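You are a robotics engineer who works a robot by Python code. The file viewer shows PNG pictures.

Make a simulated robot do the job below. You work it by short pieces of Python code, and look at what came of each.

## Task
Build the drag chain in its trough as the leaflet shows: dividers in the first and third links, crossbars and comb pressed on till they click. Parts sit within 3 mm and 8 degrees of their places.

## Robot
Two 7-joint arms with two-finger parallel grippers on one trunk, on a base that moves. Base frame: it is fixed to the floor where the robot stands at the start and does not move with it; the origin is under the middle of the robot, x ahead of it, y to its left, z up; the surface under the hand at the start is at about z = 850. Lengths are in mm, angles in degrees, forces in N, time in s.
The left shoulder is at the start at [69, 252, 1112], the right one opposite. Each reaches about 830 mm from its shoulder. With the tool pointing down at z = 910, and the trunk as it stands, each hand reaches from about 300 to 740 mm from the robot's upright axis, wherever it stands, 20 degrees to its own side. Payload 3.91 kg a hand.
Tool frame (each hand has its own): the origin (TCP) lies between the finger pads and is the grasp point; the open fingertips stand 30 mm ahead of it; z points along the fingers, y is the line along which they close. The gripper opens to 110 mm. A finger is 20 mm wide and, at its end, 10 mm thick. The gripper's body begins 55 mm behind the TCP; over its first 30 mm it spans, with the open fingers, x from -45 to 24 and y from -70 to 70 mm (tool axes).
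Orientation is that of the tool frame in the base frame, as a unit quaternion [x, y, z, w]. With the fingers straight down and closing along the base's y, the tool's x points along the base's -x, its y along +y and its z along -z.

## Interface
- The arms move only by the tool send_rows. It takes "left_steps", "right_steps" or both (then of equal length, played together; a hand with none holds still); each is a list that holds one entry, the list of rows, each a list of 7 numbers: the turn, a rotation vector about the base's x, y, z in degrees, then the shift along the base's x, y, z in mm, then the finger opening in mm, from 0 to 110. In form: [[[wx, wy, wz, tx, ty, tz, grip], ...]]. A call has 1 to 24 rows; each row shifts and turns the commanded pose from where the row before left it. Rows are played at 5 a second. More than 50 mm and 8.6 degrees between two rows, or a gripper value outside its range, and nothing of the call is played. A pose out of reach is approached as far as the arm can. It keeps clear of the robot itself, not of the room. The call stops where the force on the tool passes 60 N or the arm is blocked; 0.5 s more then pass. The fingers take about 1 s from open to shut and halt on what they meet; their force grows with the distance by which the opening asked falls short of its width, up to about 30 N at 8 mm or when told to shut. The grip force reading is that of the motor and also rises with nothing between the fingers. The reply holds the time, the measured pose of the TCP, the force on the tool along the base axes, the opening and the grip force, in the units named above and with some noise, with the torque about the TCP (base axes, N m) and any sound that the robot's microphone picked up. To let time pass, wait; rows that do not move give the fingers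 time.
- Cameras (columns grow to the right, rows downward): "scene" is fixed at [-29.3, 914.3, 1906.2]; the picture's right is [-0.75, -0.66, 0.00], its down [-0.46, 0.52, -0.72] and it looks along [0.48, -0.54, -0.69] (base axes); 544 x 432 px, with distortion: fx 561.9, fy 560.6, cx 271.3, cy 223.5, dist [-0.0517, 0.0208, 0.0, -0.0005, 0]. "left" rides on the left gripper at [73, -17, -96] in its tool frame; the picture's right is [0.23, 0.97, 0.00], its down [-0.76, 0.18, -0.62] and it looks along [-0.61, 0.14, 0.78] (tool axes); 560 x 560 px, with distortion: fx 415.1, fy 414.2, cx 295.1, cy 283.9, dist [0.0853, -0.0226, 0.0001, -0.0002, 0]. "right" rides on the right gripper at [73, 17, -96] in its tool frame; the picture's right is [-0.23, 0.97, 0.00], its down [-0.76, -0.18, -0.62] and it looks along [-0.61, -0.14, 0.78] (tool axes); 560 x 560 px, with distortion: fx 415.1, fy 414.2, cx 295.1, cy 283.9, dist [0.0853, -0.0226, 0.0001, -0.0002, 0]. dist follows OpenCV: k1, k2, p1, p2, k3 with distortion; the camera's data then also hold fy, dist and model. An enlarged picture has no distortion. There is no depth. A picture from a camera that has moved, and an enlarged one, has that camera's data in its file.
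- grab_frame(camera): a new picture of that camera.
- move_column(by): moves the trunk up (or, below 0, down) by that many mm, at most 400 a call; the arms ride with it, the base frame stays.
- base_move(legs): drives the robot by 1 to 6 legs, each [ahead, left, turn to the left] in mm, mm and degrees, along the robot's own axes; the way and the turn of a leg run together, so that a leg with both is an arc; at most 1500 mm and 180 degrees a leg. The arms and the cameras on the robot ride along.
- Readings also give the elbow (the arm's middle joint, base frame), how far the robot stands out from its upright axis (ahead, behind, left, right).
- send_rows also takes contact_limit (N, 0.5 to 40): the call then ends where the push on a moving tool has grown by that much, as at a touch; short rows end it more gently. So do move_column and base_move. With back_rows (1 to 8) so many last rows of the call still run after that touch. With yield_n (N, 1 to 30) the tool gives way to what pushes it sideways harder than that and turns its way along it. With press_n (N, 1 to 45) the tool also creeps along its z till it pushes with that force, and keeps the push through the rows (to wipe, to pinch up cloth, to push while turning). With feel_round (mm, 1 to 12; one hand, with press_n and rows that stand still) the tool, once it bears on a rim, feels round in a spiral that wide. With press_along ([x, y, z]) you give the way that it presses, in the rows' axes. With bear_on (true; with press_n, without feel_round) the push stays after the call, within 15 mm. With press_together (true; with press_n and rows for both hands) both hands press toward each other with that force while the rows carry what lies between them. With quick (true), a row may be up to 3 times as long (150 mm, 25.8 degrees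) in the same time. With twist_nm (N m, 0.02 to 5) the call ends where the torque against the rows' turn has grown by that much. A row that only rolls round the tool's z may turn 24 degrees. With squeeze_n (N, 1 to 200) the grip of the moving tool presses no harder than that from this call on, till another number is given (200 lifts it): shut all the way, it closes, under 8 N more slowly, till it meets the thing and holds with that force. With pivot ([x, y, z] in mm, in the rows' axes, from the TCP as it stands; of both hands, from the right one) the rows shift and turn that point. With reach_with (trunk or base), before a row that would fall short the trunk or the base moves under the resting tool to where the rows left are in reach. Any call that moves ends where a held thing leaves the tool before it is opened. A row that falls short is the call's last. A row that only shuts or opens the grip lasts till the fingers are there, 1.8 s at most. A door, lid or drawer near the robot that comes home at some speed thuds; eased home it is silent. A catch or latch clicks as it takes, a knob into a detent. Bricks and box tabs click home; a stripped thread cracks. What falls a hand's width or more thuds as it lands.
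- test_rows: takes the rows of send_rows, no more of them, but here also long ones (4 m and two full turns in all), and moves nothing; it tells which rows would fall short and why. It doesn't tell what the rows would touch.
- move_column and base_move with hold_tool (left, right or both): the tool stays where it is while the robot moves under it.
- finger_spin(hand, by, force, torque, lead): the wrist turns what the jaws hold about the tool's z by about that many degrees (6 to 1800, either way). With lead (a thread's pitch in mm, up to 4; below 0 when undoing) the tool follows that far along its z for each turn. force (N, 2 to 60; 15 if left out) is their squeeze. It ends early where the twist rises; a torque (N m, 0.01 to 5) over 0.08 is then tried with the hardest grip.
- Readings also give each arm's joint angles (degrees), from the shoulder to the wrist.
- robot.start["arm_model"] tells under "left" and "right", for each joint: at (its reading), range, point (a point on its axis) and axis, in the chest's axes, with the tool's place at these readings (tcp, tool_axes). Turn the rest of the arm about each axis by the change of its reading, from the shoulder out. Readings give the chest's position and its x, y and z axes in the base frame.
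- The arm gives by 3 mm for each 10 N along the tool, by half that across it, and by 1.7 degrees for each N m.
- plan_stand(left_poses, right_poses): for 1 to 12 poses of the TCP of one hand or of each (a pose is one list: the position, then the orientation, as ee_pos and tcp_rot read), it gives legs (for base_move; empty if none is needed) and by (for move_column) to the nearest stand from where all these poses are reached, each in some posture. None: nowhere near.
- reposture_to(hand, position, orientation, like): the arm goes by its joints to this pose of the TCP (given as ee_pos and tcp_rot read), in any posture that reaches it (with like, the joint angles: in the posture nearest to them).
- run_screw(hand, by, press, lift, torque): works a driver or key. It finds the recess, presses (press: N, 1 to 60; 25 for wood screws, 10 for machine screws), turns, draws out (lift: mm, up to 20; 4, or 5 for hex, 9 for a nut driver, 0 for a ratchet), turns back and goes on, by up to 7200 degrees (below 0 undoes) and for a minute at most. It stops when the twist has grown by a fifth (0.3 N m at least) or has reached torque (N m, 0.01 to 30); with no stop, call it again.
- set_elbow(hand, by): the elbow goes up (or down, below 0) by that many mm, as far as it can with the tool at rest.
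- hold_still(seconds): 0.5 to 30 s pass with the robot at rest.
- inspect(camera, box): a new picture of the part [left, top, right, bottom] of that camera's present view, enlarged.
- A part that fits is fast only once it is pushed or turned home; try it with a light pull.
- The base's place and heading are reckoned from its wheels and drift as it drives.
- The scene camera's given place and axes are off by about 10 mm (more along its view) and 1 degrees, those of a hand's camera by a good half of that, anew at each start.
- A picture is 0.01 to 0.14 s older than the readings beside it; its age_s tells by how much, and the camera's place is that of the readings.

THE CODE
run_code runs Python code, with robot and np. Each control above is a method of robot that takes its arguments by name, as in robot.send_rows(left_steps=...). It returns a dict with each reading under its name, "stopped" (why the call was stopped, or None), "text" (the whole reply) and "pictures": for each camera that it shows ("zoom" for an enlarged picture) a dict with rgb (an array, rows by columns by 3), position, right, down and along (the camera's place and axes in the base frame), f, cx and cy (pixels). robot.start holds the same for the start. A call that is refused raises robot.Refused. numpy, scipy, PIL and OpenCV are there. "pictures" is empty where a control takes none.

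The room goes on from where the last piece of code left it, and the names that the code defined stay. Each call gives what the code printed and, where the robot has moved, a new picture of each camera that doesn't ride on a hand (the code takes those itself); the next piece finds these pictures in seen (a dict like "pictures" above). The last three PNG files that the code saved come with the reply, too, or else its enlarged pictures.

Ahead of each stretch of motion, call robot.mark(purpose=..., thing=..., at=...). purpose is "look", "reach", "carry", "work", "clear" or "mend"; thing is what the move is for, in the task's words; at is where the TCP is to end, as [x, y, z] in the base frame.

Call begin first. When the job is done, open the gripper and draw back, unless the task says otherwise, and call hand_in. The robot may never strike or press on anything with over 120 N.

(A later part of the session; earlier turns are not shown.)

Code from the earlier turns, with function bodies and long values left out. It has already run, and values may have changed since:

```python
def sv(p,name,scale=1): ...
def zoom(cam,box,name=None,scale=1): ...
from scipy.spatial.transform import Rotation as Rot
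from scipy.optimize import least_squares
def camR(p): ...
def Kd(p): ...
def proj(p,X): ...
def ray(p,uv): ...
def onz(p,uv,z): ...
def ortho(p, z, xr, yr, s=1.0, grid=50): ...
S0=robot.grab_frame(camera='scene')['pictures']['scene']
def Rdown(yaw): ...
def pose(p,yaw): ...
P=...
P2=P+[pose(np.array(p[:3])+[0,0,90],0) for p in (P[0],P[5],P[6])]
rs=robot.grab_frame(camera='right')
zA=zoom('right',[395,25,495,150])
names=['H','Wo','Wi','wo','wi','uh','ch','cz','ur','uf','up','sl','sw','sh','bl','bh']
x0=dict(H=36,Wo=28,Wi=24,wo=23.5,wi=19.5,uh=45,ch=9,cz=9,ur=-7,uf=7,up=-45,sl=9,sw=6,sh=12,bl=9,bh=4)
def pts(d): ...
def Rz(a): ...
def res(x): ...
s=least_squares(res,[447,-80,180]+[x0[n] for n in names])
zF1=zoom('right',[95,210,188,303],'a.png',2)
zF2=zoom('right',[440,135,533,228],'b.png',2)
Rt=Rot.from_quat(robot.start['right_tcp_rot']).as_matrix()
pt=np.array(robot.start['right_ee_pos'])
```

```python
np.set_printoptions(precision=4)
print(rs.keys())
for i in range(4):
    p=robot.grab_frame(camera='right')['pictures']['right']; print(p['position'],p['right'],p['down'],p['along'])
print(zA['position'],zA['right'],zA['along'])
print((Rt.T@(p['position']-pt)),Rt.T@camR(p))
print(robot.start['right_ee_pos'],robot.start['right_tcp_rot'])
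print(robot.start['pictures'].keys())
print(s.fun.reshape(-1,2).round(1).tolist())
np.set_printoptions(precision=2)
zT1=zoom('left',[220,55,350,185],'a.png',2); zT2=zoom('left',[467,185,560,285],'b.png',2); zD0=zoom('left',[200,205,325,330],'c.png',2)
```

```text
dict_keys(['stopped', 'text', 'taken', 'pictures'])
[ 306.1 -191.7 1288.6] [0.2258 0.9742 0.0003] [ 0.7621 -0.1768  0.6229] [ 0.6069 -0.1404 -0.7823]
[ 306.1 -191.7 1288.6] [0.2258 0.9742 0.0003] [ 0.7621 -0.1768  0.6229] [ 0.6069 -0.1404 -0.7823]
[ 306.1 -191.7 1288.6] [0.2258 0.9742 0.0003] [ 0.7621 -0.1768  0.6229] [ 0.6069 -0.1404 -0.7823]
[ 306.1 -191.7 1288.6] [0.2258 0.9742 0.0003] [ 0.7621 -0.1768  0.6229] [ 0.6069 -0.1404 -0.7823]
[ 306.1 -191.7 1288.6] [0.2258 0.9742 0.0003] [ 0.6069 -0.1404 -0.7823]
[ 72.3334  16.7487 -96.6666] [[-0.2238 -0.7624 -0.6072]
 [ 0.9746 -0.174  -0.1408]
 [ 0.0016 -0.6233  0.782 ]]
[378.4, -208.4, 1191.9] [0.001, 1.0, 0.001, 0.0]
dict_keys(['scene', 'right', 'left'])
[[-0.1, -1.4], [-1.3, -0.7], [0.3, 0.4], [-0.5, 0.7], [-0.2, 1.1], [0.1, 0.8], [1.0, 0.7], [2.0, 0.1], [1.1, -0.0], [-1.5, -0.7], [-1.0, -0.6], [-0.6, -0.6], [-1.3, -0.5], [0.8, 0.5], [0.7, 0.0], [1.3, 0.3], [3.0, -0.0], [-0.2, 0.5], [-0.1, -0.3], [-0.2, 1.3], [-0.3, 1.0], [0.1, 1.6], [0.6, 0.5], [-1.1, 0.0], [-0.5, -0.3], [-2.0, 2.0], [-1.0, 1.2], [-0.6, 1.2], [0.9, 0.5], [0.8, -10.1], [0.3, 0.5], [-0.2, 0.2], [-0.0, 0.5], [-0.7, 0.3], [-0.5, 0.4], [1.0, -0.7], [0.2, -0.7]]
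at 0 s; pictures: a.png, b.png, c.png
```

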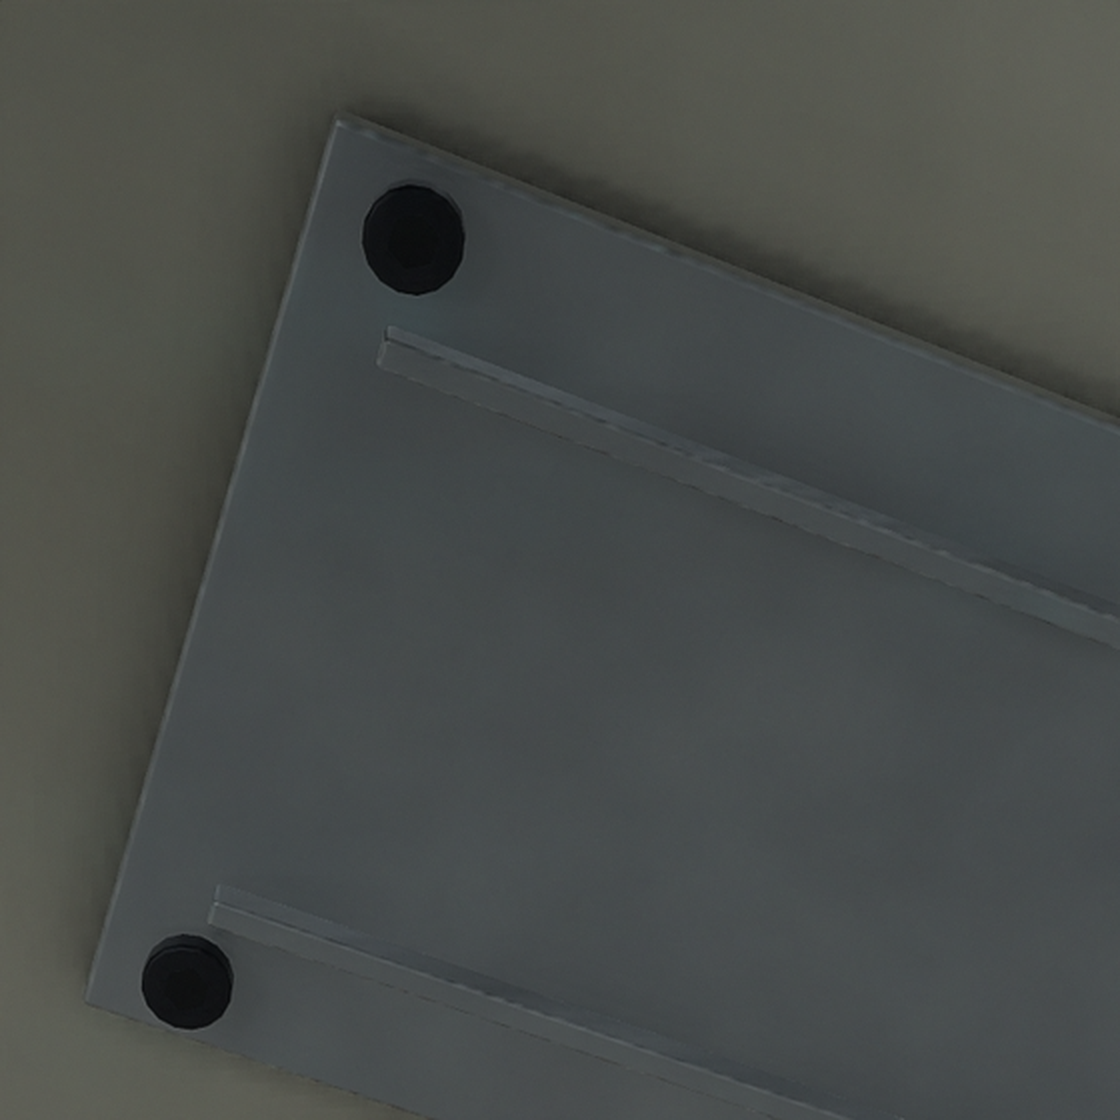

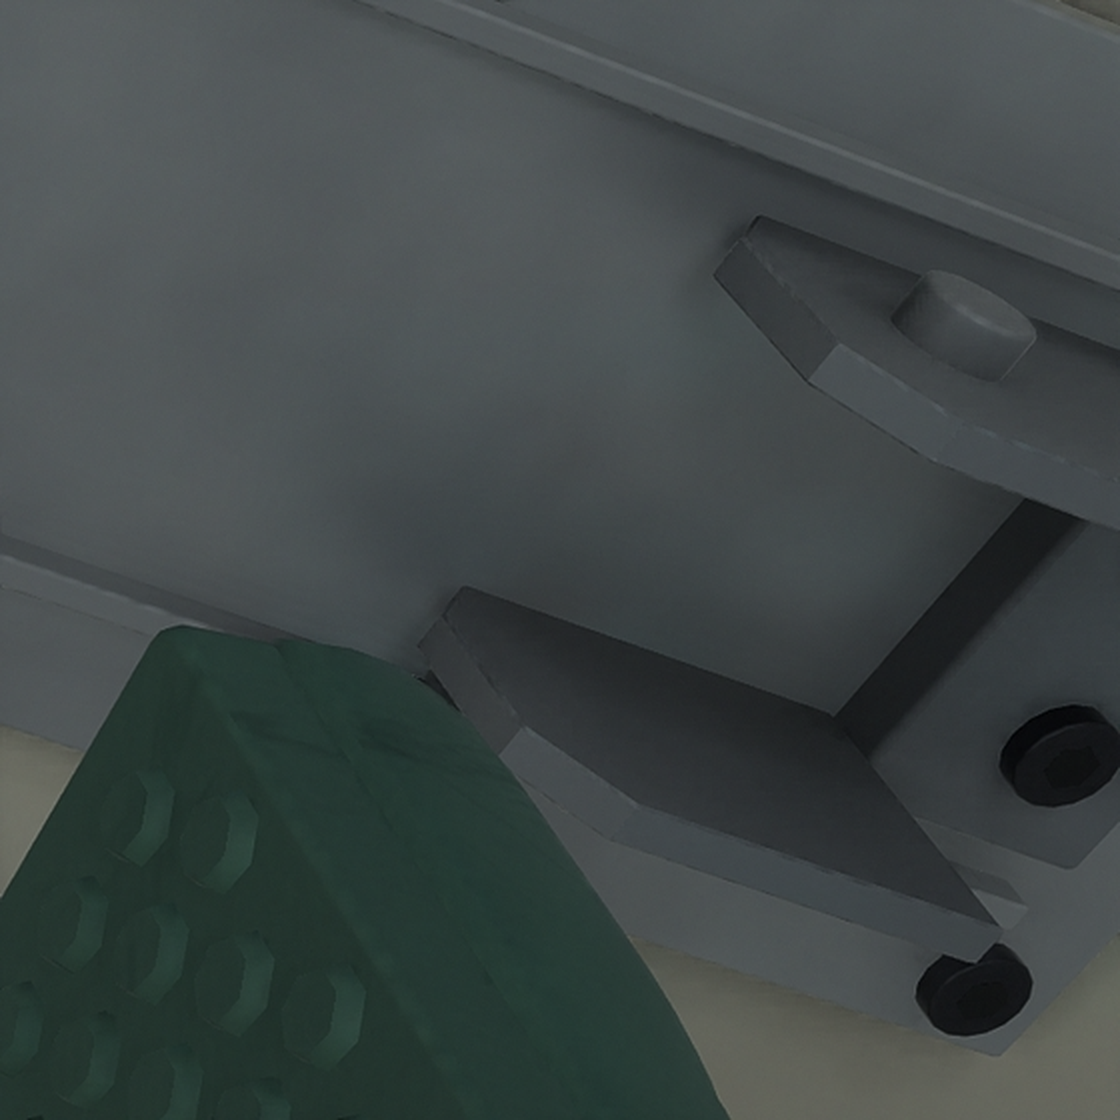

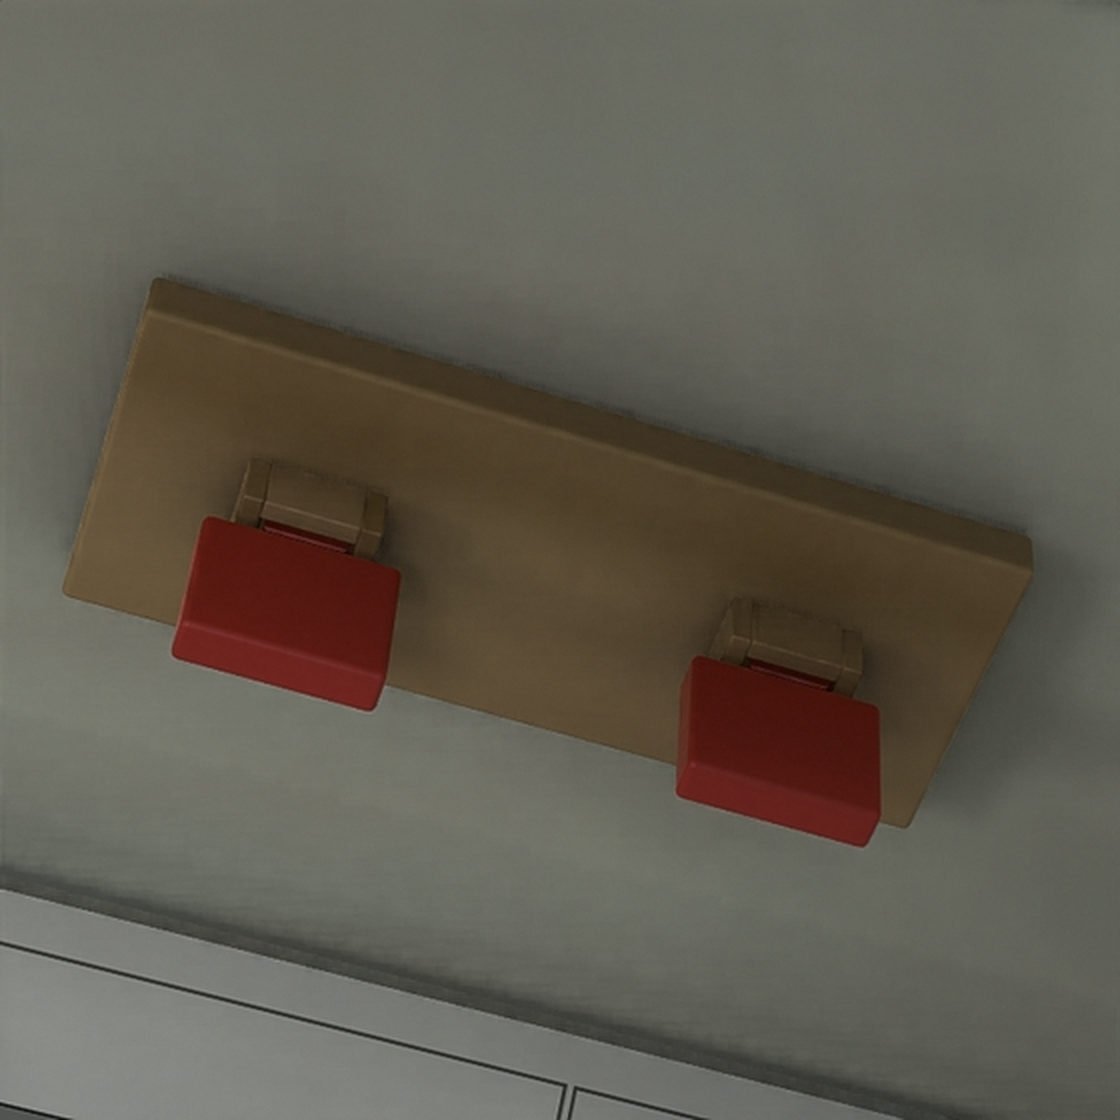

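```python
zB0=zoom('right',[340,245,440,345]); zX0=zoom('right',[275,275,368,368]); zC0=zoom('right',[320,180,413,273]); zX1=zoom('right',[288,92,381,185])
zS_fix=zoom('scene',[130,315,220,387]); zS_parts=zoom('scene',[320,188,410,260]); zS_div=zoom('scene',[180,230,270,302]); zS_D=zoom('scene',[200,150,290,222])
H='right'
ST=dict(robot.start)
LOG=[]
def Rphi(phi): return Rdown(phi-180)
def cur():
    return np.array(ST[H+'_ee_pos'],float),Rot.from_quat(ST[H+'_tcp_rot'])
def phi_of(R):
    m=R.as_matrix(); return np.degrees(np.arctan2(m[1,0],m[0,0]))
def upd(r,show=True):
    for k,v in r.items():
        if k!='pictures': ST[k]=v
    LOG.append({k:v for k,v in r.items() if k!='pictures'})
    if show:
        p,R=cur()
        extra=[l for l in r['text'].split('\n') if not l.startswith(('left_','right_','chest','stands','robot x','trunk','t:'))]
        print('t',r.get('t'),'pos',p,'phi %.2f'%phi_of(R),'tilt',np.degrees(R.as_matrix()[:2,2]).round(2),'F',r.get(H+'_wrist_force'),'T',r.get(H+'_ft_torque'),'open',r.get(H+'_opening'),'gf',r.get(H+'_grip_force'),'stop',r['stopped'])
        print('   q',r.get(H+'_joint angles'),'elb',r.get(H+'_elbow'),'chest',r.get('chest position'),extra)
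    return r
GRIP=[110.0]
def plan(way,phi=None,grip=None,dphi=None,vmax=42,wmax=8.0,R1=None,gspan=(0,0.8),rspan=(0,1),blend=40,nmin=2):
    """rows through the way points (corners rounded); dphi: signed turn about z if the long way is wanted"""
    p0,R0=cur(); W=[p0]+[np.array(w,float) for w in way]
    pts_=[W[0]]
    for i in range(1,len(W)-1):
        a,b,c=W[i-1],W[i],W[i+1]
        la,lc=np.linalg.norm(a-b),np.linalg.norm(c-b)
        A=b+(a-b)/la*min(blend,la*0.5); C=b+(c-b)/lc*min(blend*2,lc*0.5)
        for t in np.linspace(0,1,12): pts_.append((1-t)**2*A+2*t*(1-t)*b+t*t*C)
    pts_.append(W[-1]); pts_=np.array(pts_)
    sl=np.r_[0,np.cumsum(np.linalg.norm(np.diff(pts_,axis=0),axis=1))]; Lp=max(sl[-1],1e-6)
    if R1 is None: R1=Rphi(phi) if phi is not None else R0
    d=(phi_of(R1)-phi_of(R0)+180)%360-180
    if dphi is not None: d+=360*round((dphi-d)/360)
    rest=(R1*(Rot.from_euler('z',d,degrees=True)*R0).inv()).as_rotvec()
    g0=GRIP[0]; g1=g0 if grip is None else grip
    for n in range(nmin,80):
        k=min(2.5,n/2); v=np.minimum(1,np.minimum(np.arange(n)+.7,n-np.arange(n)-.5)/k); u=np.r_[0,np.cumsum(v)]/v.sum()
        P=np.stack([np.interp(u*Lp,sl,pts_[:,j]) for j in range(3)],1)
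        ur=np.clip((u-rspan[0])/(rspan[1]-rspan[0]),0,1)
        Rs=[Rot.from_rotvec(rest*t)*Rot.from_euler('z',d*t,degrees=True)*R0 for t in ur]
        dP=np.diff(P,axis=0); dR=np.array([np.degrees((Rs[i+1]*Rs[i].inv()).as_rotvec()) for i in range(n)])
        if np.linalg.norm(dP,axis=1).max()<=vmax and np.linalg.norm(dR,axis=1).max()<=wmax: break
    ug=np.clip((u[1:]-gspan[0])/(gspan[1]-gspan[0]),0,1)
    return [[float(x) for x in list(dR[i])+list(dP[i])+[g0+(g1-g0)*ug[i]]] for i in range(n)]
def send(rows,show=True,**kw):
    for i in range(0,len(rows),24):
        r=robot.send_rows(**{H+'_steps':[rows[i:i+24]]},**kw); GRIP[0]=rows[i:i+24][-1][6]
        upd(r,show)
        if r['stopped']: break
    return r
def test(rows):
    if len(rows)>24:
        k=int(np.ceil(len(rows)/24)); rows=[list(np.sum(np.array(rows[i:i+k])[:,:6],0))+[rows[i][6]] for i in range(0,len(rows),k)]
    r=robot.test_rows(**{H+'_steps':[[[float(x) for x in w] for w in rows]]}); print(len(rows),'rows:',r['text']); return r
def mark(purpose,thing,at): robot.mark(purpose=purpose,thing=thing,at=[float(round(v,1)) for v in at])
tgt=[437.6,-83.2,950]
rows=plan([tgt],178.9,80); r=test(rows); print(r.keys())
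```

```text
9 rows: right hand would fall short: row 7, 8, 9 (row 7: joint 2 at its end (1 is at the shoulder); short by 21.0 mm and 0.0 degrees; another posture of the arm reaches the last pose; with reach_with the robot looks for a place from which the rows are in reach)
dict_keys(['stopped', 'text', 'right hand would fall short', 'pictures'])
at 0 s; pictures: scene, 061_zoom.png, 062_zoom.png, 063_zoom.png
```

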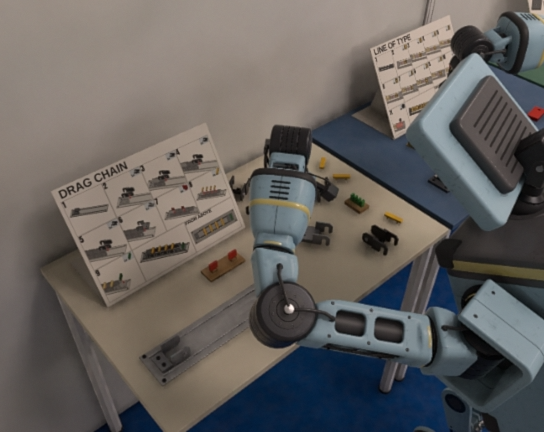

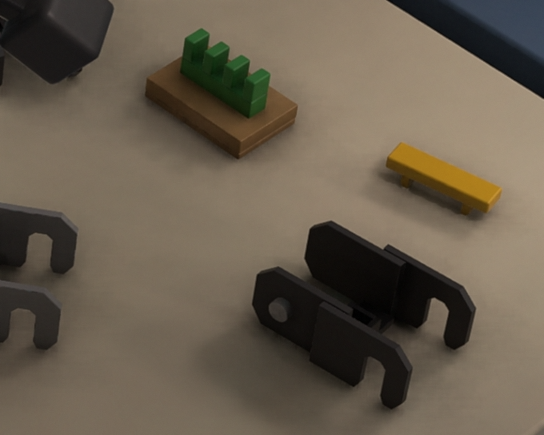

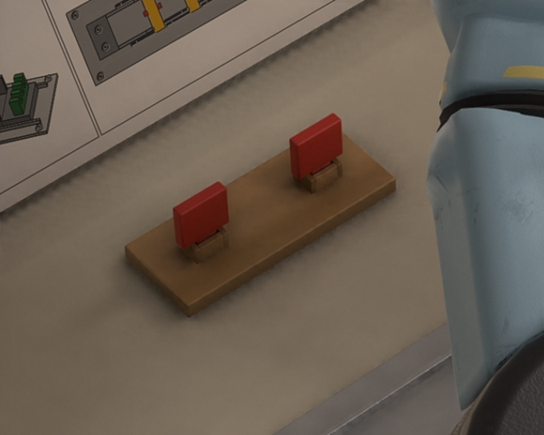

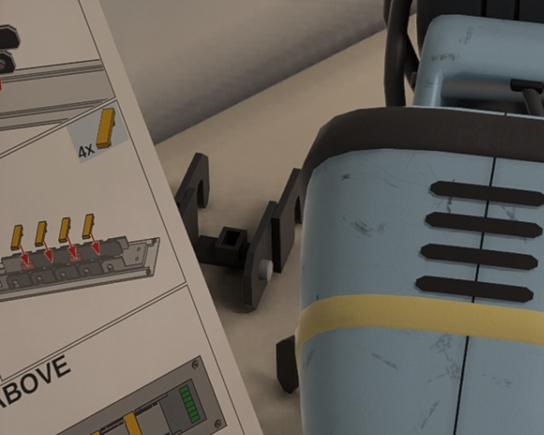

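```python
class Arm:
    def __init__(s,hand):
        m=robot.start['arm_model'][hand]; s.rng=np.array(m['range']); at=np.array(m['at'])
        s.P=np.array(m['point'],float); s.A=np.array(m['axis'],float); s.A/=np.linalg.norm(s.A,axis=1,keepdims=True)
        s.tcp=np.array(m['tcp'],float); s.Rt=np.array(m['tool_axes'],float).T
        P,A,t,R=s.fk(-at); s.P,s.A,s.tcp,s.Rt=P,np.round(A),t,R
    def fk(s,q):
        R=np.eye(3); t=np.zeros(3); P=[];A=[]
        for i in range(7):
            P.append(R@s.P[i]+t); A.append(R@s.A[i])
            Ri=Rot.from_rotvec(s.A[i]*np.radians(q[i])).as_matrix()
            t=R@(s.P[i]-Ri@s.P[i])+t; R=R@Ri
        return np.array(P),np.array(A),R@s.tcp+t,R@s.Rt
AR=Arm('right'); AL=Arm('left')
for a in (AR,AL): print(a.P,a.A,a.tcp,a.Rt,sep='\n')
```

```text
[[  20.   -182.      0.  ]
 [  20.   -252.      0.  ]
 [  20.01 -251.97  -99.84]
 [  50.09 -251.99 -332.76]
 [  20.1  -252.02 -430.95]
 [  20.04 -252.02 -639.92]
 [  20.06 -252.03 -694.97]]
[[ 0. -1.  0.]
 [-1.  0. -0.]
 [ 0. -0. -1.]
 [ 0. -1.  0.]
 [ 0. -0. -1.]
 [ 0. -1.  0.]
 [ 0. -0. -1.]]
[  20.1  -252.06 -830.01]
[[-1. -0.  0.]
 [-0.  1. -0.]
 [-0. -0. -1.]]
[[  20.    182.      0.  ]
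 [  20.    252.      0.  ]
 [  19.98  251.98  -99.86]
 [  49.92  252.04 -332.81]
 [  19.91  252.02 -431.17]
 [  19.85  252.   -640.07]
 [  19.81  251.99 -694.99]]
[[ 0. -1.  0.]
 [ 1.  0.  0.]
 [ 0. -0.  1.]
 [-0. -1. -0.]
 [-0. -0.  1.]
 [ 0. -1.  0.]
 [-0.  0.  1.]]
[  19.8   251.97 -829.98]
[[-1. -0.  0.]
 [-0.  1. -0.]
 [-0. -0. -1.]]
at 0 s; pictures: none, as the robot has not moved
```

```python
def Ry(a): return Rot.from_euler('y',a,degrees=True).as_matrix()
def ik(hand,p,R,chest_p,chest_R,psis):
    sg=-1 if hand=='right' else 1
    pc=chest_R.T@(np.array(p,float)-chest_p); Rc=chest_R.T@R
    S=np.array([20,sg*252,0.]); W=pc-190*Rc[:,2]; d=W-S; D=np.linalg.norm(d)
    a=np.hypot(30,333); b=np.hypot(30,307)
    c=(D*D-a*a-b*b)/(2*a*b)
    if abs(c)>1: return None
    q4=np.degrees(np.arccos(c)+np.arctan2(30,333)+np.arctan2(30,307))
    e0=np.array([30,0,-333.]); w0=e0+Ry(-q4)@[-30,0,-307.]
    n0=w0/np.linalg.norm(w0); m0=e0-n0*(e0@n0); m0/=np.linalg.norm(m0); B0=np.array([n0,m0,np.cross(n0,m0)]).T
    n=d/D; up=chest_R.T@[0,0,1.]; up=up-n*(up@n); up/=np.linalg.norm(up); out=sg*np.cross(up,n)
    ps=np.radians(np.atleast_1d(psis)); m=np.cos(ps)[:,None]*out+np.sin(ps)[:,None]*up
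    B=np.stack([np.tile(n,(len(ps),1)),m,np.cross(n,m)],2); Rs=B@B0.T
    e=Rot.from_matrix(Rs).as_euler('YXZ',degrees=True); q123=e*[-1,sg,sg]
    Rw=np.transpose(Rs@Ry(-q4),(0,2,1))@Rc@np.diag([-1,1,-1.])
    e=Rot.from_matrix(Rw).as_euler('ZYZ',degrees=True)
    qa=e*[sg,-1,sg]; qb=np.c_[qa[:,0]+180,-qa[:,1],qa[:,2]+180]; qb=(qb+180)%360-180
    return np.c_[q123,np.full(len(ps),q4),qa],np.c_[q123,np.full(len(ps),q4),qb],D
def chest(bx,by,h,dz=0,tilt=28.9,cx=52):
    return Rz(h)@np.array([cx,0,1121.6+dz])+[bx,by,0], Rz(h)@Ry(tilt)
def rngs(ps,ok):
    o=[];st=None
    for p_,k in zip(ps,ok):
        if k and st is None: st=p_
        if not k and st is not None: o.append((int(st),int(pv))); st=None
        pv=p_
    if st is not None: o.append((int(st),int(pv)))
    return o
KEY={'L1':([570,485,900],83.7),'L4':([553,335,900],83.7),'EB':([547,285,900],83.7),'cmb':([544,250,900],83.7),'div':([690,225,905],83.7),
 'A':([438,-83,895],179),'B':([690,-145,895],-25),'C':([750,45,895],0),'D':([850,20,895],-25),'E':([580,10,895],210),'x1':([465,-187,885],95),'x2':([680,-240,885],-35),'x3':([760,-255,885],35),'comb':([580,-168,895],83.7)}
ps=np.arange(-90,121,5)
def report(hand,ch,keys=None,lift=70):
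    rg=AR.rng
    for k,(p,phi) in KEY.items():
        if keys and k not in keys: continue
        oks=[np.ones(len(ps),bool)]*2; D=None
        for dz in (lift,0):
            r=ik(hand,np.array(p)+[0,0,dz],Rphi(phi).as_matrix(),*ch,ps)
            if r is None: oks=[np.zeros(len(ps),bool)]*2; break
            oks=[o&np.all((q>rg[:,0]+3)&(q<rg[:,1]-3),1) for o,q in zip(oks,r[:2])]; D=r[2]
        print(' ',k,None if D is None else int(D),'q6<0',rngs(ps,oks[0]),'q6>0',rngs(ps,oks[1]), '' if r is None else r[0][18].round(0))
print('start'); report('right',chest(0,0,0),['A'])
for st in ((104,284,30),(158,326,15),(200,330,0)):
    print('right',st); report('right',chest(*st))
for st in ((37,34,-60),(63,-29,-45)):
    print('left',st); report('left',chest(*st))
```

```text
start
  A 406 q6<0 [(-20, 55)] q6>0 [(-20, 55)] [116.  29. -92. 112.  87. -88.  85.]
right (104, 284, 30)
  L1 476 q6<0 [(-20, 35)] q6>0 [(-20, 60)] [ 117.   21.  -91.   95.   88.  -88. -160.]
  L4 352 q6<0 [(-20, 40)] q6>0 [(-20, 40)] [ 116.   47.  -91.  124.   87.  -89. -156.]
  EB 316 q6<0 [(-20, 30)] q6>0 [(-20, 30)] [ 116.   56.  -91.  132.   86.  -89. -158.]
  cmb 295 q6<0 [(-20, 20)] q6>0 [(-20, 20)] [ 115.   63.  -90.  136.   86.  -89. -160.]
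  div 419 q6<0 [] q6>0 [(-20, 25)] [116.  65. -89. 109.  88. -89. 171.]
  A 237 q6<0 [] q6>0 [] [-58.  31.  82. 148.  84. -89.  30.]
  B 469 q6<0 [(-20, -5), (120, 120)] q6>0 [(-20, -5), (120, 120)] [ -54.   72.   81.   97.   87.  -88. -136.]
  C 463 q6<0 [(-20, 0), (115, 120)] q6>0 [(-20, 0), (115, 120)] [  99.   83.  -73.   98.   87.  -88. -135.]
  D 566 q6<0 [(-30, 20)] q6>0 [(-30, 20), (115, 120)] [ 112.   70.  -85.   67.   88.  -88. -128.]
  E 304 q6<0 [(-20, -5)] q6>0 [(-20, -5)] [-54.  70.  79. 134.  85. -88.  24.]
  x1 338 q6<0 [(-20, -5)] q6>0 [(-20, -5)] [-57.  31.  83. 127.  84. -88.  94.]
  x2 518 q6<0 [(-25, -5)] q6>0 [(-25, -5)] [ -52.   69.   79.   83.   87.  -87. -143.]
  x3 590 q6<0 [(-40, -10), (110, 120)] q6>0 [(-40, -10), (105, 120)] [-27.  84.  54.  57.  88. -87. 138.]
  comb 395 q6<0 [(-20, -5)] q6>0 [(-20, -5)] [-57.  53.  84. 115.  87. -88. 114.]
right (158, 326, 15)
  L1 475 q6<0 [(-20, 35)] q6>0 [(-20, 65)] [ 117.    6.  -92.   95.   88.  -88. -160.]
  L4 352 q6<0 [(-20, 40)] q6>0 [(-20, 45)] [ 117.   32.  -92.  124.   87.  -89. -156.]
  EB 316 q6<0 [(-20, 40)] q6>0 [(-20, 40)] [ 116.   41.  -92.  132.   86.  -89. -158.]
  cmb 295 q6<0 [(-20, 30)] q6>0 [(-20, 35)] [ 116.   48.  -92.  136.   86.  -89. -160.]
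  div 418 q6<0 [(30, 40)] q6>0 [(-20, 40)] [117.  50. -90. 110.  88. -89. 171.]
  A 237 q6<0 [] q6>0 [] [-58.  46.  81. 148.  84. -89.  30.]
  B 469 q6<0 [(-20, -5), (115, 120)] q6>0 [(-20, -5), (115, 120)] [ -21.   86.   47.   97.   87.  -88. -136.]
  C 463 q6<0 [(-20, 20)] q6>0 [(-20, 20)] [ 113.   69.  -87.   98.   87.  -88. -135.]
  D 566 q6<0 [(-30, 35)] q6>0 [(-30, 35)] [ 115.   55.  -88.   67.   88.  -88. -128.]
  E 304 q6<0 [(-20, -5)] q6>0 [(-20, -5)] [-37.  84.  61. 134.  85. -88.  24.]
  x1 338 q6<0 [(-20, -5)] q6>0 [(-20, -5)] [-57.  46.  81. 127.  84. -88.  94.]
  x2 518 q6<0 [(-25, -5), (110, 120)] q6>0 [(-25, -5), (110, 120)] [ -33.   83.   59.   83.   87.  -87. -143.]
  x3 590 q6<0 [(-40, 15), (110, 120)] q6>0 [(-40, 15), (105, 120)] [102.  79. -75.  57.  88. -87. 138.]
  comb 395 q6<0 [(-20, -5)] q6>0 [(-20, -5)] [-55.  68.  81. 115.  87. -88. 114.]
right (200, 330, 0)
  L1 506 q6<0 [(-25, 25)] q6>0 [(-25, 45)] [ 117.  -12.  -92.   87.   88.  -88. -165.]
  L4 383 q6<0 [(-20, 35)] q6>0 [(-20, 55)] [ 117.   13.  -92.  118.   87.  -88. -159.]
  EB 346 q6<0 [(-20, 30)] q6>0 [(-20, 50)] [ 117.   22.  -92.  126.   87.  -89. -160.]
  cmb 324 q6<0 [(-20, 25)] q6>0 [(-20, 45)] [ 117.   29.  -92.  130.   86.  -89. -162.]
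  div 445 q6<0 [(20, 55)] q6>0 [(-20, 55)] [117.  30. -91. 103.  88. -89. 170.]
  A 234 q6<0 [] q6>0 [] [-54.  68.  78. 148.  84. -89.  38.]
  B 476 q6<0 [(-20, 15), (120, 120)] q6>0 [(-20, 15), (120, 120)] [ 111.   73.  -85.   95.   88.  -88. -133.]
  C 482 q6<0 [(-20, 40)] q6>0 [(-20, 40)] [ 115.   48.  -90.   94.   88.  -88. -135.]
  D 584 q6<0 [(-35, 45)] q6>0 [(-35, 45)] [ 116.   35.  -90.   60.   89.  -88. -129.]
  E 318 q6<0 [(-20, 10)] q6>0 [(-20, 10)] [111.  74. -86. 131.  85. -88.  28.]
  x1 331 q6<0 [(-20, -5)] q6>0 [(-20, -5)] [-53.  66.  77. 129.  84. -88. 100.]
  x2 520 q6<0 [(-25, 15), (110, 120)] q6>0 [(-25, 15), (110, 120)] [ 105.   77.  -79.   83.   87.  -87. -139.]
  x3 593 q6<0 [(-40, 30), (120, 120)] q6>0 [(-40, 30), (120, 120)] [112.  61. -86.  56.  88. -87. 140.]
  comb 397 q6<0 [(-20, -5)] q6>0 [(-20, -5)] [-20.  87.  45. 115.  87. -88. 118.]
left (37, 34, -60)
  L1 476 q6<0 [(-20, -5)] q6>0 [(-20, -5)] [ -59.   21.   87.   95.   88.  -88. -100.]
  L4 353 q6<0 [(-20, -5)] q6>0 [(-20, -5)] [-59.  20.  86. 124.  87. -89. -72.]
  EB 317 q6<0 [(-20, -5)] q6>0 [(-20, -5)] [-59.  23.  86. 132.  86. -89. -62.]
  cmb 295 q6<0 [(-20, -5)] q6>0 [(-20, -5)] [-59.  26.  85. 136.  86. -89. -54.]
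  div 419 q6<0 [(-20, -5)] q6>0 [(-20, -5)] [-59.  51.  86. 109.  88. -89. -56.]
  A 236 q6<0 [] q6>0 [] [108.  77. -86. 148.  84. -89. 130.]
  B 469 q6<0 [(-20, 15), (120, 120)] q6>0 [(-20, 15), (120, 120)] [ 110.   74.  -84.   97.   87.  -88. -123.]
  C 464 q6<0 [(-20, -5), (120, 120)] q6>0 [(-20, -5), (120, 120)] [ -48.   80.   75.   98.   87.  -88. -122.]
  D 566 q6<0 [(-30, 5), (110, 120)] q6>0 [(-30, 5), (100, 120)] [  98.   84.  -70.   67.   88.  -88. -162.]
  E 304 q6<0 [(-20, -5)] q6>0 [(-20, -5)] [-52.  74.  77. 134.  85. -88. 119.]
  x1 338 q6<0 [(-20, 30)] q6>0 [(-20, 30)] [112.  61. -90. 127.  84. -88.  41.]
  x2 518 q6<0 [(-25, 30)] q6>0 [(-25, 30)] [ 113.   59.  -87.   83.   87.  -87. -130.]
  x3 590 q6<0 [(-40, 35)] q6>0 [(-40, 35)] [114.  50. -88.  58.  88. -87. -78.]
  comb 395 q6<0 [(-20, 15)] q6>0 [] [112.  71. -86. 115.  87. -88.   7.]
left (63, -29, -45)
  L1 476 q6<0 [(-20, -5)] q6>0 [(-20, -5)] [ -59.   36.   87.   95.   88.  -88. -100.]
  L4 353 q6<0 [(-20, -5)] q6>0 [(-20, -5)] [-59.  35.  86. 124.  87. -89. -72.]
  EB 317 q6<0 [(-20, -5)] q6>0 [(-20, -5)] [-59.  38.  85. 132.  86. -89. -62.]
  cmb 295 q6<0 [(-20, -5)] q6>0 [(-20, -5)] [-59.  41.  85. 136.  86. -89. -54.]
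  div 419 q6<0 [(-20, -5)] q6>0 [(-20, -5)] [-58.  66.  85. 109.  88. -89. -56.]
  A 236 q6<0 [] q6>0 [] [114.  62. -91. 148.  84. -89. 130.]
  B 469 q6<0 [(-20, 30)] q6>0 [(-20, 30)] [ 114.   60.  -88.   97.   87.  -88. -123.]
  C 463 q6<0 [(-20, 0), (115, 120)] q6>0 [(-20, 0), (115, 120)] [  94.   85.  -68.   98.   87.  -88. -121.]
  D 565 q6<0 [(-30, 25), (115, 120)] q6>0 [(-30, 25), (115, 120)] [ 112.   69.  -85.   67.   88.  -88. -162.]
  E 304 q6<0 [(-20, -5)] q6>0 [(-20, -5)] [ 17.  88.   7. 134.  85. -88. 119.]
  x1 338 q6<0 [(-20, 40)] q6>0 [(-20, 40)] [114.  46. -92. 127.  84. -88.  41.]
  x2 518 q6<0 [(-25, 40)] q6>0 [(-25, 40)] [ 115.   44.  -90.   83.   87.  -87. -130.]
  x3 589 q6<0 [(-40, 45)] q6>0 [(-40, 45)] [115.  35. -89.  58.  88. -87. -78.]
  comb 395 q6<0 [(-20, 35)] q6>0 [] [115.  56. -90. 115.  87. -88.   7.]
at 0 s; pictures: none, as the robot has not moved
```

```python
tgt=[437.6,-83.2,985]
q=ik('right',tgt,Rphi(178.9).as_matrix(),*chest(0,0,0),[10])[1][0]; print(q)
mark('reach','first link',tgt)
r=upd(robot.reposture_to(hand='right',position=tgt,orientation=[float(v) for v in Rphi(178.9).as_quat()],like=[float(v) for v in q]))
print(r['text'])
def grab(cam='right',name=None,scale=2):
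    p=robot.grab_frame(camera=cam)['pictures'][cam]
    if name: sv(p,name,scale)
    return p
R1=grab('right','a.png')
```

```text
[134.01  28.22 -96.17 111.62 -77.23  86.15 -96.65]
Traceback (most recent call last):
  File "code15", line 5, in <module>
    r=upd(robot.reposture_to(hand='right',position=tgt,orientation=[float(v) for v in Rphi(178.9).as_quat()],like=[float(v) for v in q]))
          ~~~~~~~~~~~~~~~~~~^^^^^^^^^^^^^^^^^^^^^^^^^^^^^^^^^^^^^^^^^^^^^^^^^^^^^^^^^^^^^^^^^^^^^^^^^^^^^^^^^^^^^^^^^^^^^^^^^^^^^^^^^^^^
Refused: it found no way there; nothing moved
at 0 s; pictures: scene
```

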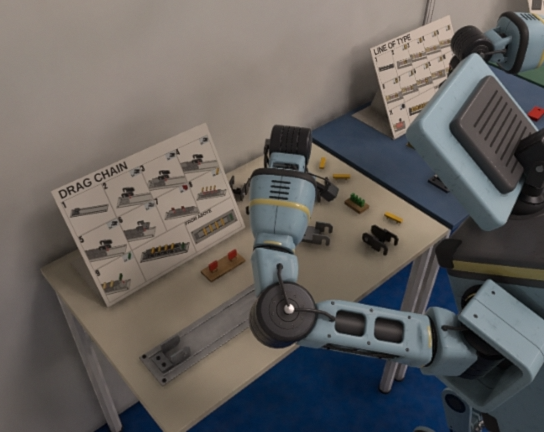

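```python
q0=np.array(robot.start['right_joint angles'])
def jpath(q0,q1,ch):
    T=[];Z=[]
    for t in np.linspace(0,1,21):
        P,A,tc,R=AR.fk(q0+(q1-q0)*t); T.append(ch[1]@tc+ch[0]); Z.append(np.degrees(np.arccos(-(ch[1]@R)[2,2])))
    T=np.array(T); a,b=T[0],T[-1]; n=(b-a)/np.linalg.norm(b-a)
    tt=np.clip((T-a)@n,0,np.linalg.norm(b-a)); dev=np.linalg.norm(T-a-tt[:,None]*n,axis=1)
    return dev.max().round(),T[:,2].min().round(),np.round(max(Z))
for st in ((0,0,0),(0,200,0),(20,300,0),(30,300,10),(60,310,10)):
  for z_ in (985,1050):
    for sw in (-10,10,30,50):
        ch=chest(*st); q=ik('right',[437.6,-83.2,z_],Rphi(178.9).as_matrix(),*ch,[sw])[1][0]
        if np.all((q>AR.rng[:,0])&(q<AR.rng[:,1])): print(st,z_,sw,q.round(),jpath(q0,q,ch))
KEY['x1']=([465,-187,885],95)
for st in ((175,310,8),(175,325,10)):
    print(st); report('right',chest(*st))
```

```text
code16:6: RuntimeWarning: invalid value encountered in arccos
  P,A,tc,R=AR.fk(q0+(q1-q0)*t); T.append(ch[1]@tc+ch[0]); Z.append(np.degrees(np.arccos(-(ch[1]@R)[2,2])))
(0, 0, 0) 985 -10 [116.  27. -76. 112. -87. 103. -94.] (np.float64(244.0), np.float64(985.0), np.float64(30.0))
(0, 0, 0) 985 10 [134.  28. -96. 112. -77.  86. -97.] (np.float64(225.0), np.float64(985.0), np.float64(38.0))
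(0, 0, 0) 985 30 [ 151.   24. -116.  112.  -66.   70. -102.] (np.float64(207.0), np.float64(985.0), np.float64(48.0))
(0, 0, 0) 985 50 [ 165.   15. -133.  112.  -51.   55. -112.] (np.float64(188.0), np.float64(985.0), np.float64(59.0))
(0, 0, 0) 1050 -10 [123.  26. -72. 108. -80. 108. -94.] (np.float64(230.0), np.float64(1038.0), np.float64(34.0))
(0, 0, 0) 1050 10 [140.  28. -92. 108. -70.  91. -99.] (np.float64(215.0), np.float64(1050.0), np.float64(41.0))
(0, 0, 0) 1050 30 [ 157.   24. -112.  108.  -58.   76. -106.] (np.float64(201.0), np.float64(1050.0), np.float64(50.0))
(0, 200, 0) 985 -10 [ 113.   60.  -72.  120.  -86.  103. -119.] (np.float64(204.0), np.float64(985.0), np.float64(16.0))
(0, 200, 0) 985 10 [ 146.   59. -112.  120.  -77.   86. -122.] (np.float64(205.0), np.float64(985.0), np.float64(27.0))
(0, 200, 0) 985 30 [ 169.   49. -142.  120.  -66.   69. -128.] (np.float64(192.0), np.float64(981.0), np.float64(39.0))
(0, 200, 0) 1050 -10 [ 125.   58.  -74.  116.  -77.  108. -119.] (np.float64(199.0), np.float64(1044.0), np.float64(21.0))
(0, 200, 0) 1050 10 [ 156.   57. -112.  116.  -69.   91. -124.] (np.float64(199.0), np.float64(1044.0), np.float64(31.0))
(20, 300, 0) 985 -10 [ 108.   75.  -66.  119.  -86.  103. -135.] (np.float64(163.0), np.float64(985.0), np.float64(10.0))
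(20, 300, 0) 985 10 [ 168.   72. -135.  119.  -77.   86. -138.] (np.float64(179.0), np.float64(982.0), np.float64(26.0))
(20, 300, 0) 1050 -10 [ 130.   74.  -80.  115.  -78.  108. -135.] (np.float64(155.0), np.float64(1047.0), np.float64(16.0))
(30, 300, 10) 985 -10 [ -30.   84.   73.  128.  -84.  103. -136.] (np.float64(33.0), np.float64(985.0), np.float64(4.0))
(60, 310, 10) 985 -10 [ -45.   79.   89.  132.  -82.  103. -137.] (np.float64(42.0), np.float64(985.0), np.float64(8.0))
(175, 310, 8)
  L1 507 q6<0 [(-25, 25)] q6>0 [(-25, 60)] [ 117.   -6.  -92.   87.   88.  -88. -163.]
  L4 381 q6<0 [(-20, 40)] q6>0 [(-20, 55)] [ 117.   20.  -92.  118.   87.  -88. -157.]
  EB 344 q6<0 [(-20, 35)] q6>0 [(-20, 45)] [ 117.   29.  -92.  126.   87.  -89. -158.]
  cmb 321 q6<0 [(-20, 35)] q6>0 [(-20, 45)] [ 117.   35.  -92.  131.   86.  -89. -160.]
  div 439 q6<0 [(30, 50)] q6>0 [(-20, 50)] [117.  37. -91. 105.  88. -89. 172.]
  A 222 q6<0 [] q6>0 [] [-56.  59.  79. 150.  83. -89.  39.]
  B 464 q6<0 [(-20, 5), (115, 120)] q6>0 [(-20, 5), (115, 120)] [ 102.   82.  -76.   98.   87.  -88. -131.]
  C 472 q6<0 [(-20, 30)] q6>0 [(-20, 30)] [ 115.   57.  -89.   96.   87.  -88. -133.]
  D 573 q6<0 [(-30, 40)] q6>0 [(-30, 40)] [ 116.   44.  -89.   64.   89.  -88. -126.]
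  E 308 q6<0 [(-20, 5)] q6>0 [(-20, 5)] [103.  81. -79. 134.  85. -88.  30.]
  x1 319 q6<0 [(-20, -5)] q6>0 [(-20, -5)] [-55.  56.  79. 131.  84. -88. 101.]
  x2 508 q6<0 [(-25, 0), (105, 120)] q6>0 [(-25, 0), (105, 120)] [  73.   86.  -47.   86.   87.  -87. -137.]
  x3 581 q6<0 [(-35, 20), (115, 120)] q6>0 [(-35, 20), (115, 120)] [109.  71. -82.  61.  88. -87. 143.]
  comb 384 q6<0 [(-20, -5)] q6>0 [(-20, -5)] [-50.  78.  76. 117.  86. -88. 120.]
(175, 325, 10)
  L1 487 q6<0 [(-20, 35)] q6>0 [(-20, 65)] [ 117.   -1.  -92.   92.   88.  -88. -161.]
  L4 362 q6<0 [(-20, 40)] q6>0 [(-20, 50)] [ 117.   25.  -92.  122.   87.  -89. -156.]
  EB 326 q6<0 [(-20, 40)] q6>0 [(-20, 45)] [ 117.   34.  -92.  130.   86.  -89. -158.]
  cmb 303 q6<0 [(-20, 35)] q6>0 [(-20, 40)] [ 116.   41.  -92.  134.   86.  -89. -160.]
  div 425 q6<0 [(30, 45)] q6>0 [(-20, 45)] [117.  42. -90. 108.  88. -89. 172.]
  A 230 q6<0 [] q6>0 [] [-57.  53.  80. 149.  83. -89.  33.]
  B 466 q6<0 [(-20, 0), (115, 120)] q6>0 [(-20, 0), (115, 120)] [  85.   86.  -58.   98.   87.  -88. -134.]
  C 465 q6<0 [(-20, 30)] q6>0 [(-20, 30)] [ 114.   62.  -88.   98.   87.  -88. -134.]
  D 567 q6<0 [(-30, 35)] q6>0 [(-30, 35)] [ 115.   49.  -89.   67.   88.  -88. -127.]
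  E 304 q6<0 [(-20, -5)] q6>0 [(-20, -5)] [ 72.  87. -47. 134.  85. -88.  27.]
  x1 330 q6<0 [(-20, -5)] q6>0 [(-20, -5)] [-56.  52.  80. 129.  84. -88.  97.]
  x2 513 q6<0 [(-25, -5), (110, 120)] q6>0 [(-25, -5), (110, 120)] [  21.   87.    5.   85.   87.  -87. -141.]
  x3 585 q6<0 [(-35, 20), (110, 120)] q6>0 [(-35, 20), (110, 120)] [107.  74. -80.  59.  88. -87. 140.]
  comb 390 q6<0 [(-20, -5)] q6>0 [(-20, -5)] [-53.  74.  79. 116.  87. -88. 116.]
at 0 s; pictures: none, as the robot has not moved
```

```python
mark('reach','first link',[398,102,1192])
r=upd(robot.base_move(legs=[[20,310,0]])); print(r['text'])
R1=grab('right','a.png'); L1=grab('left','b.png',1)
```

```text
t 3.4 pos [ 397.4  102.4 1191.7] phi 179.77 tilt [0.   0.11] F [-0.6, 0.0, 0.4] T [-0.01, -0.05, 0.02] open 109.9 gf 0.1 stop None
   q [12.2, 142.8, 48.2, 111.0, -37.0, 87.2, -129.5] elb [187.9, -122.6, 1373.3] chest [73.0, 312.3, 1120.7] []
t: 3.4
left_ee_pos: [508.6, 558.8, 1125.7]
left_tcp_rot: [-0.001, 1.0, -0.001, 0.0]
left_wrist_force: [0.4, 0.4, 0.4]
left_ft_torque: [0.06, 0.01, -0.02]
left_opening: 110.1
left_grip_force: 0.0
left_joint angles: [131.9, 44.4, -71.9, 97.9, 104.2, -115.2, 58.3]
left_elbow: [343.4, 779.0, 1178.0]
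right_ee_pos: [397.4, 102.4, 1191.7]
right_tcp_rot: [0.002, 1.0, 0.001, 0.0]
right_wrist_force: [-0.6, 0.0, 0.4]
right_ft_torque: [-0.01, -0.05, 0.02]
right_opening: 109.9
right_grip_force: 0.1
right_joint angles: [12.2, 142.8, 48.2, 111.0, -37.0, 87.2, -129.5]
right_elbow: [187.9, -122.6, 1373.3]
trunk travel left (down, up): [-376.0, 138.0]
robot x, y, heading: [22.7, 315.7, -0.1]
stands out: [538.0, 299.0, 540.0, 514.0]
chest position: [73.0, 312.3, 1120.7]
chest axes: [[0.8757, -0.0014, -0.4829], [0.002, 1.0, 0.0007], [0.4829, -0.0015, 0.8757]]
Traceback (most recent call last):
  File "code17", line 4, in <module>
    R1=grab('right','a.png'); L1=grab('left','b.png',1)
       ^^^^
NameError: name 'grab' is not defined
at 3 s; pictures: scene
```

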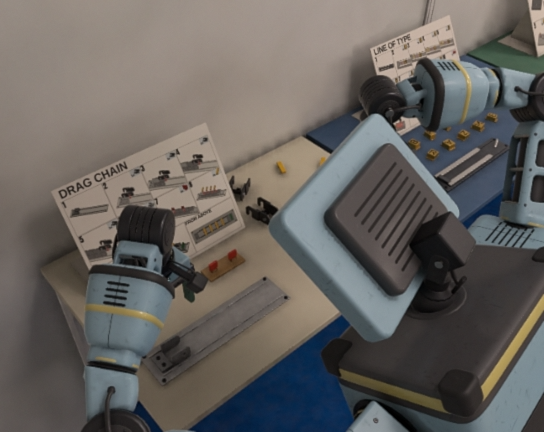

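```python
def grab(cam='right',name=None,scale=2):
    p=robot.grab_frame(camera=cam)['pictures'][cam]
    if name: sv(p,name,scale)
    return p
R1=grab('right','a.png'); L1=grab('left','b.png',1.5)
print(R1['position'],R1['right'],R1['along'])
zS_back=zoom('scene',[215,150,315,230],'c.png',2)
print(onz(S0,[[281,168],[322,162]],862))
```

```text
[ 325.8  120.4 1288.4] [0.23 0.97 0.  ] [ 0.61 -0.14 -0.78]
[[ 833.71 -103.09  862.  ]
 [ 759.79 -208.3   862.  ]]
at 3 s; pictures: a.png, b.png, c.png
```

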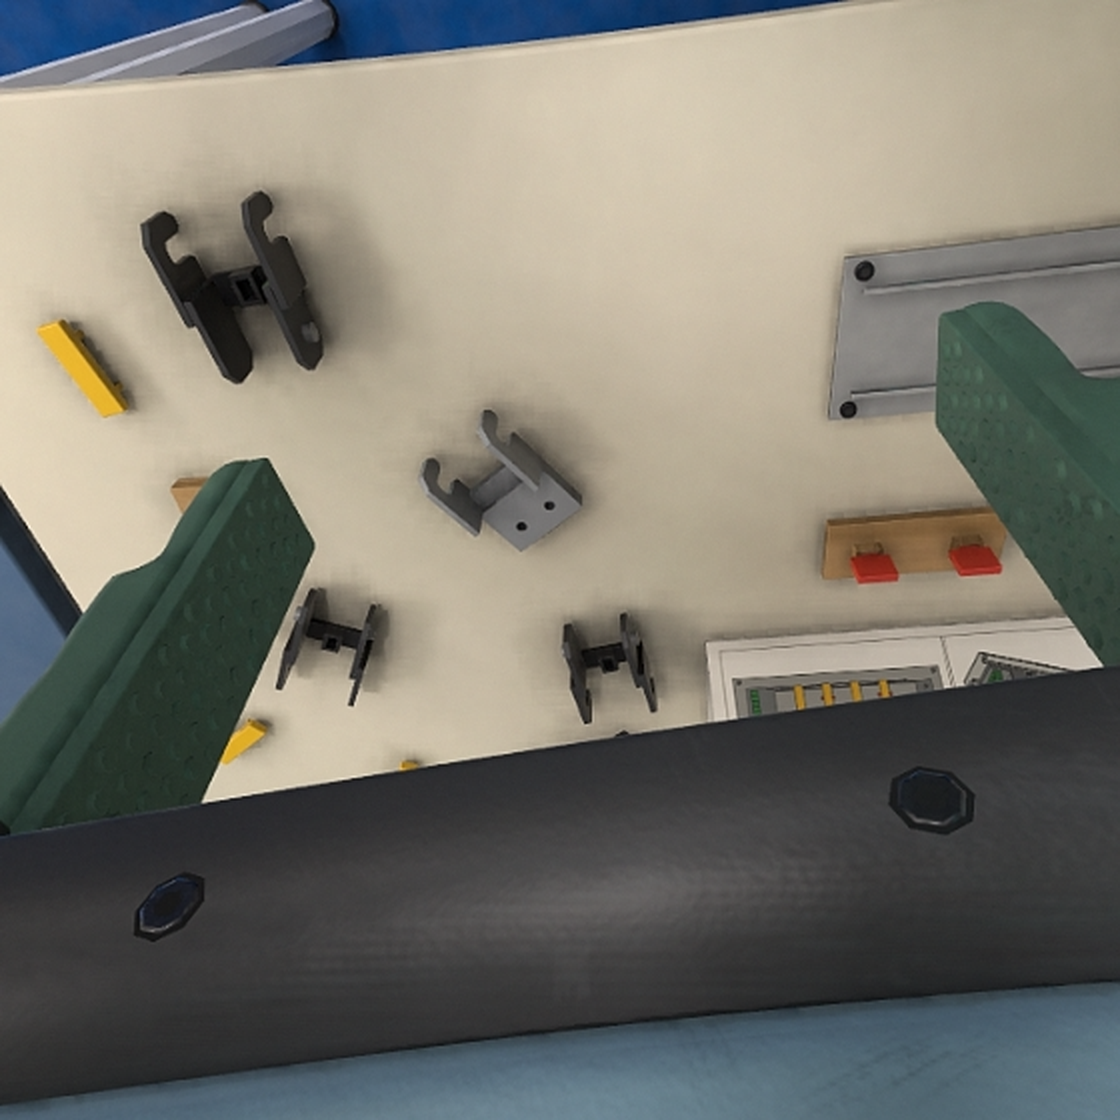

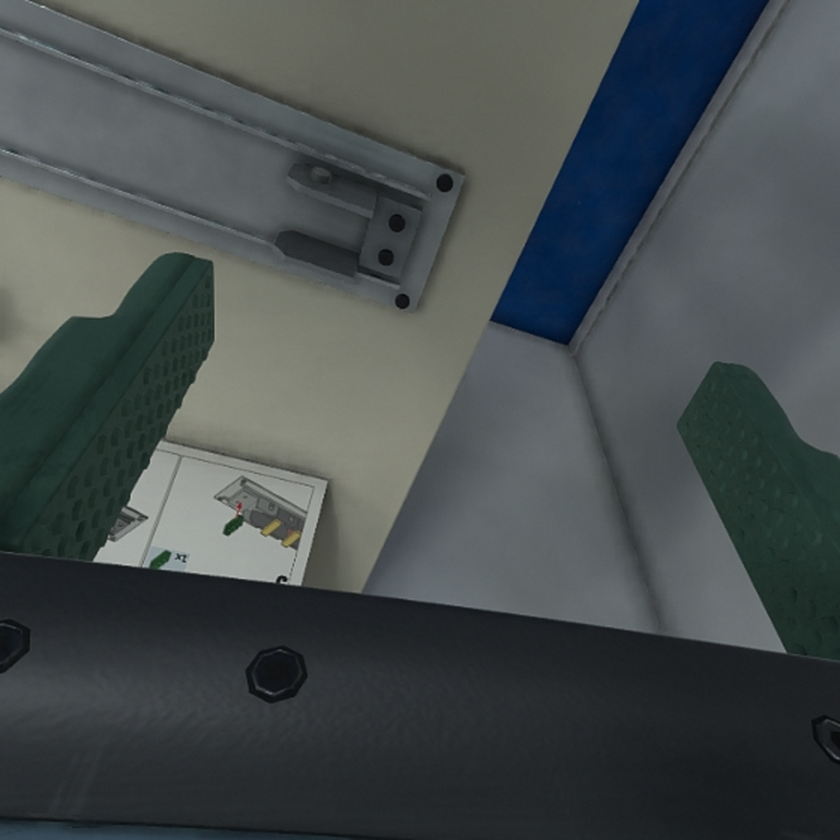

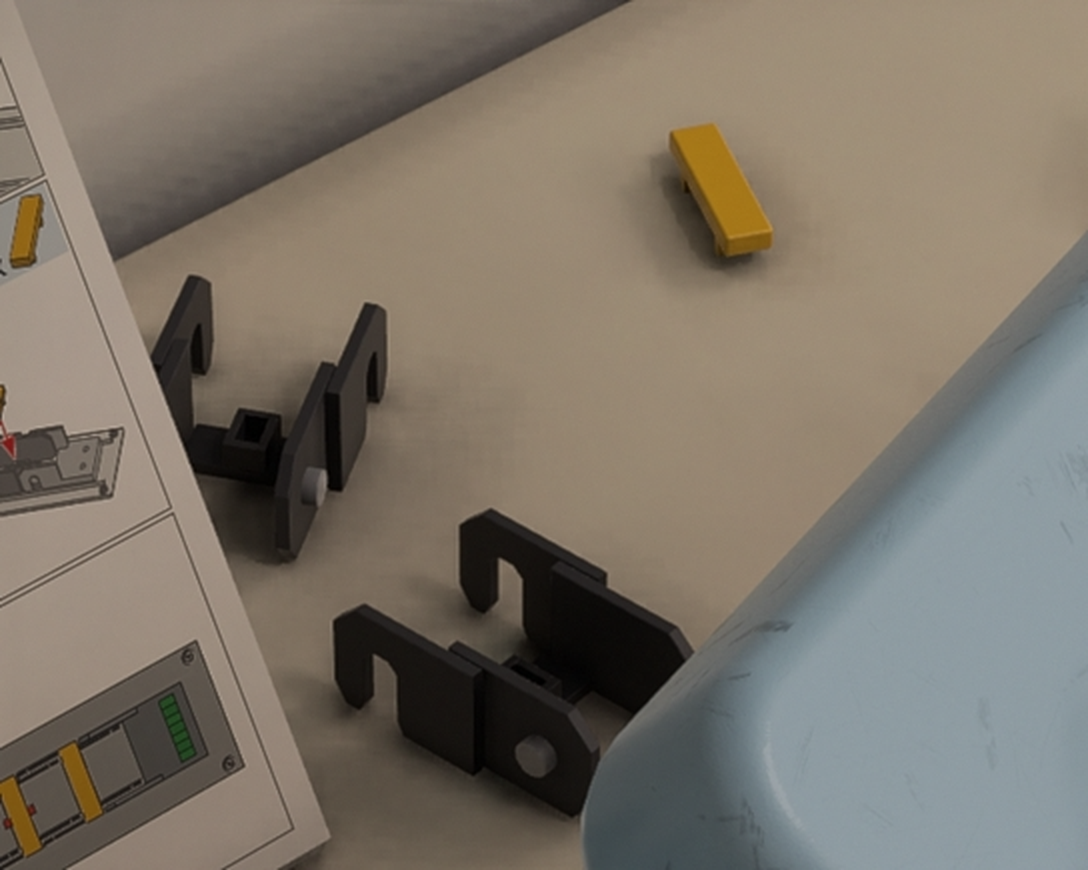

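```python
print(onz(L1,np.array([[568,345],[768,0],[492,321],[670,170]])/1.5,0))
zA1=zoom('right',[60,85,175,200],'a.png',2); zE1=zoom('right',[203,193,296,286],'b.png',2); zCC1=zoom('right',[258,285,351,378],'c.png',2)
zB1=zoom('right',[120,277,213,370]); zD1=zoom('right',[408,225,508,325]); zT3=zoom('right',[400,118,500,218]); zX11=zoom('right',[0,138,93,231])
zL_fix=zoom('left',[175,85,320,230])
zS_tr=zoom('scene',[135,265,295,393]); zS_tr2=zoom('scene',[215,255,305,327]); zS_fix2=zoom('scene',[135,315,225,387])
```

```text
[[1092.47  985.72    0.  ]
 [ 431.82 1066.38    0.  ]
 [1071.93  801.28    0.  ]
 [ 696.17 1035.56    0.  ]]
at 3 s; pictures: a.png, b.png, c.png
```

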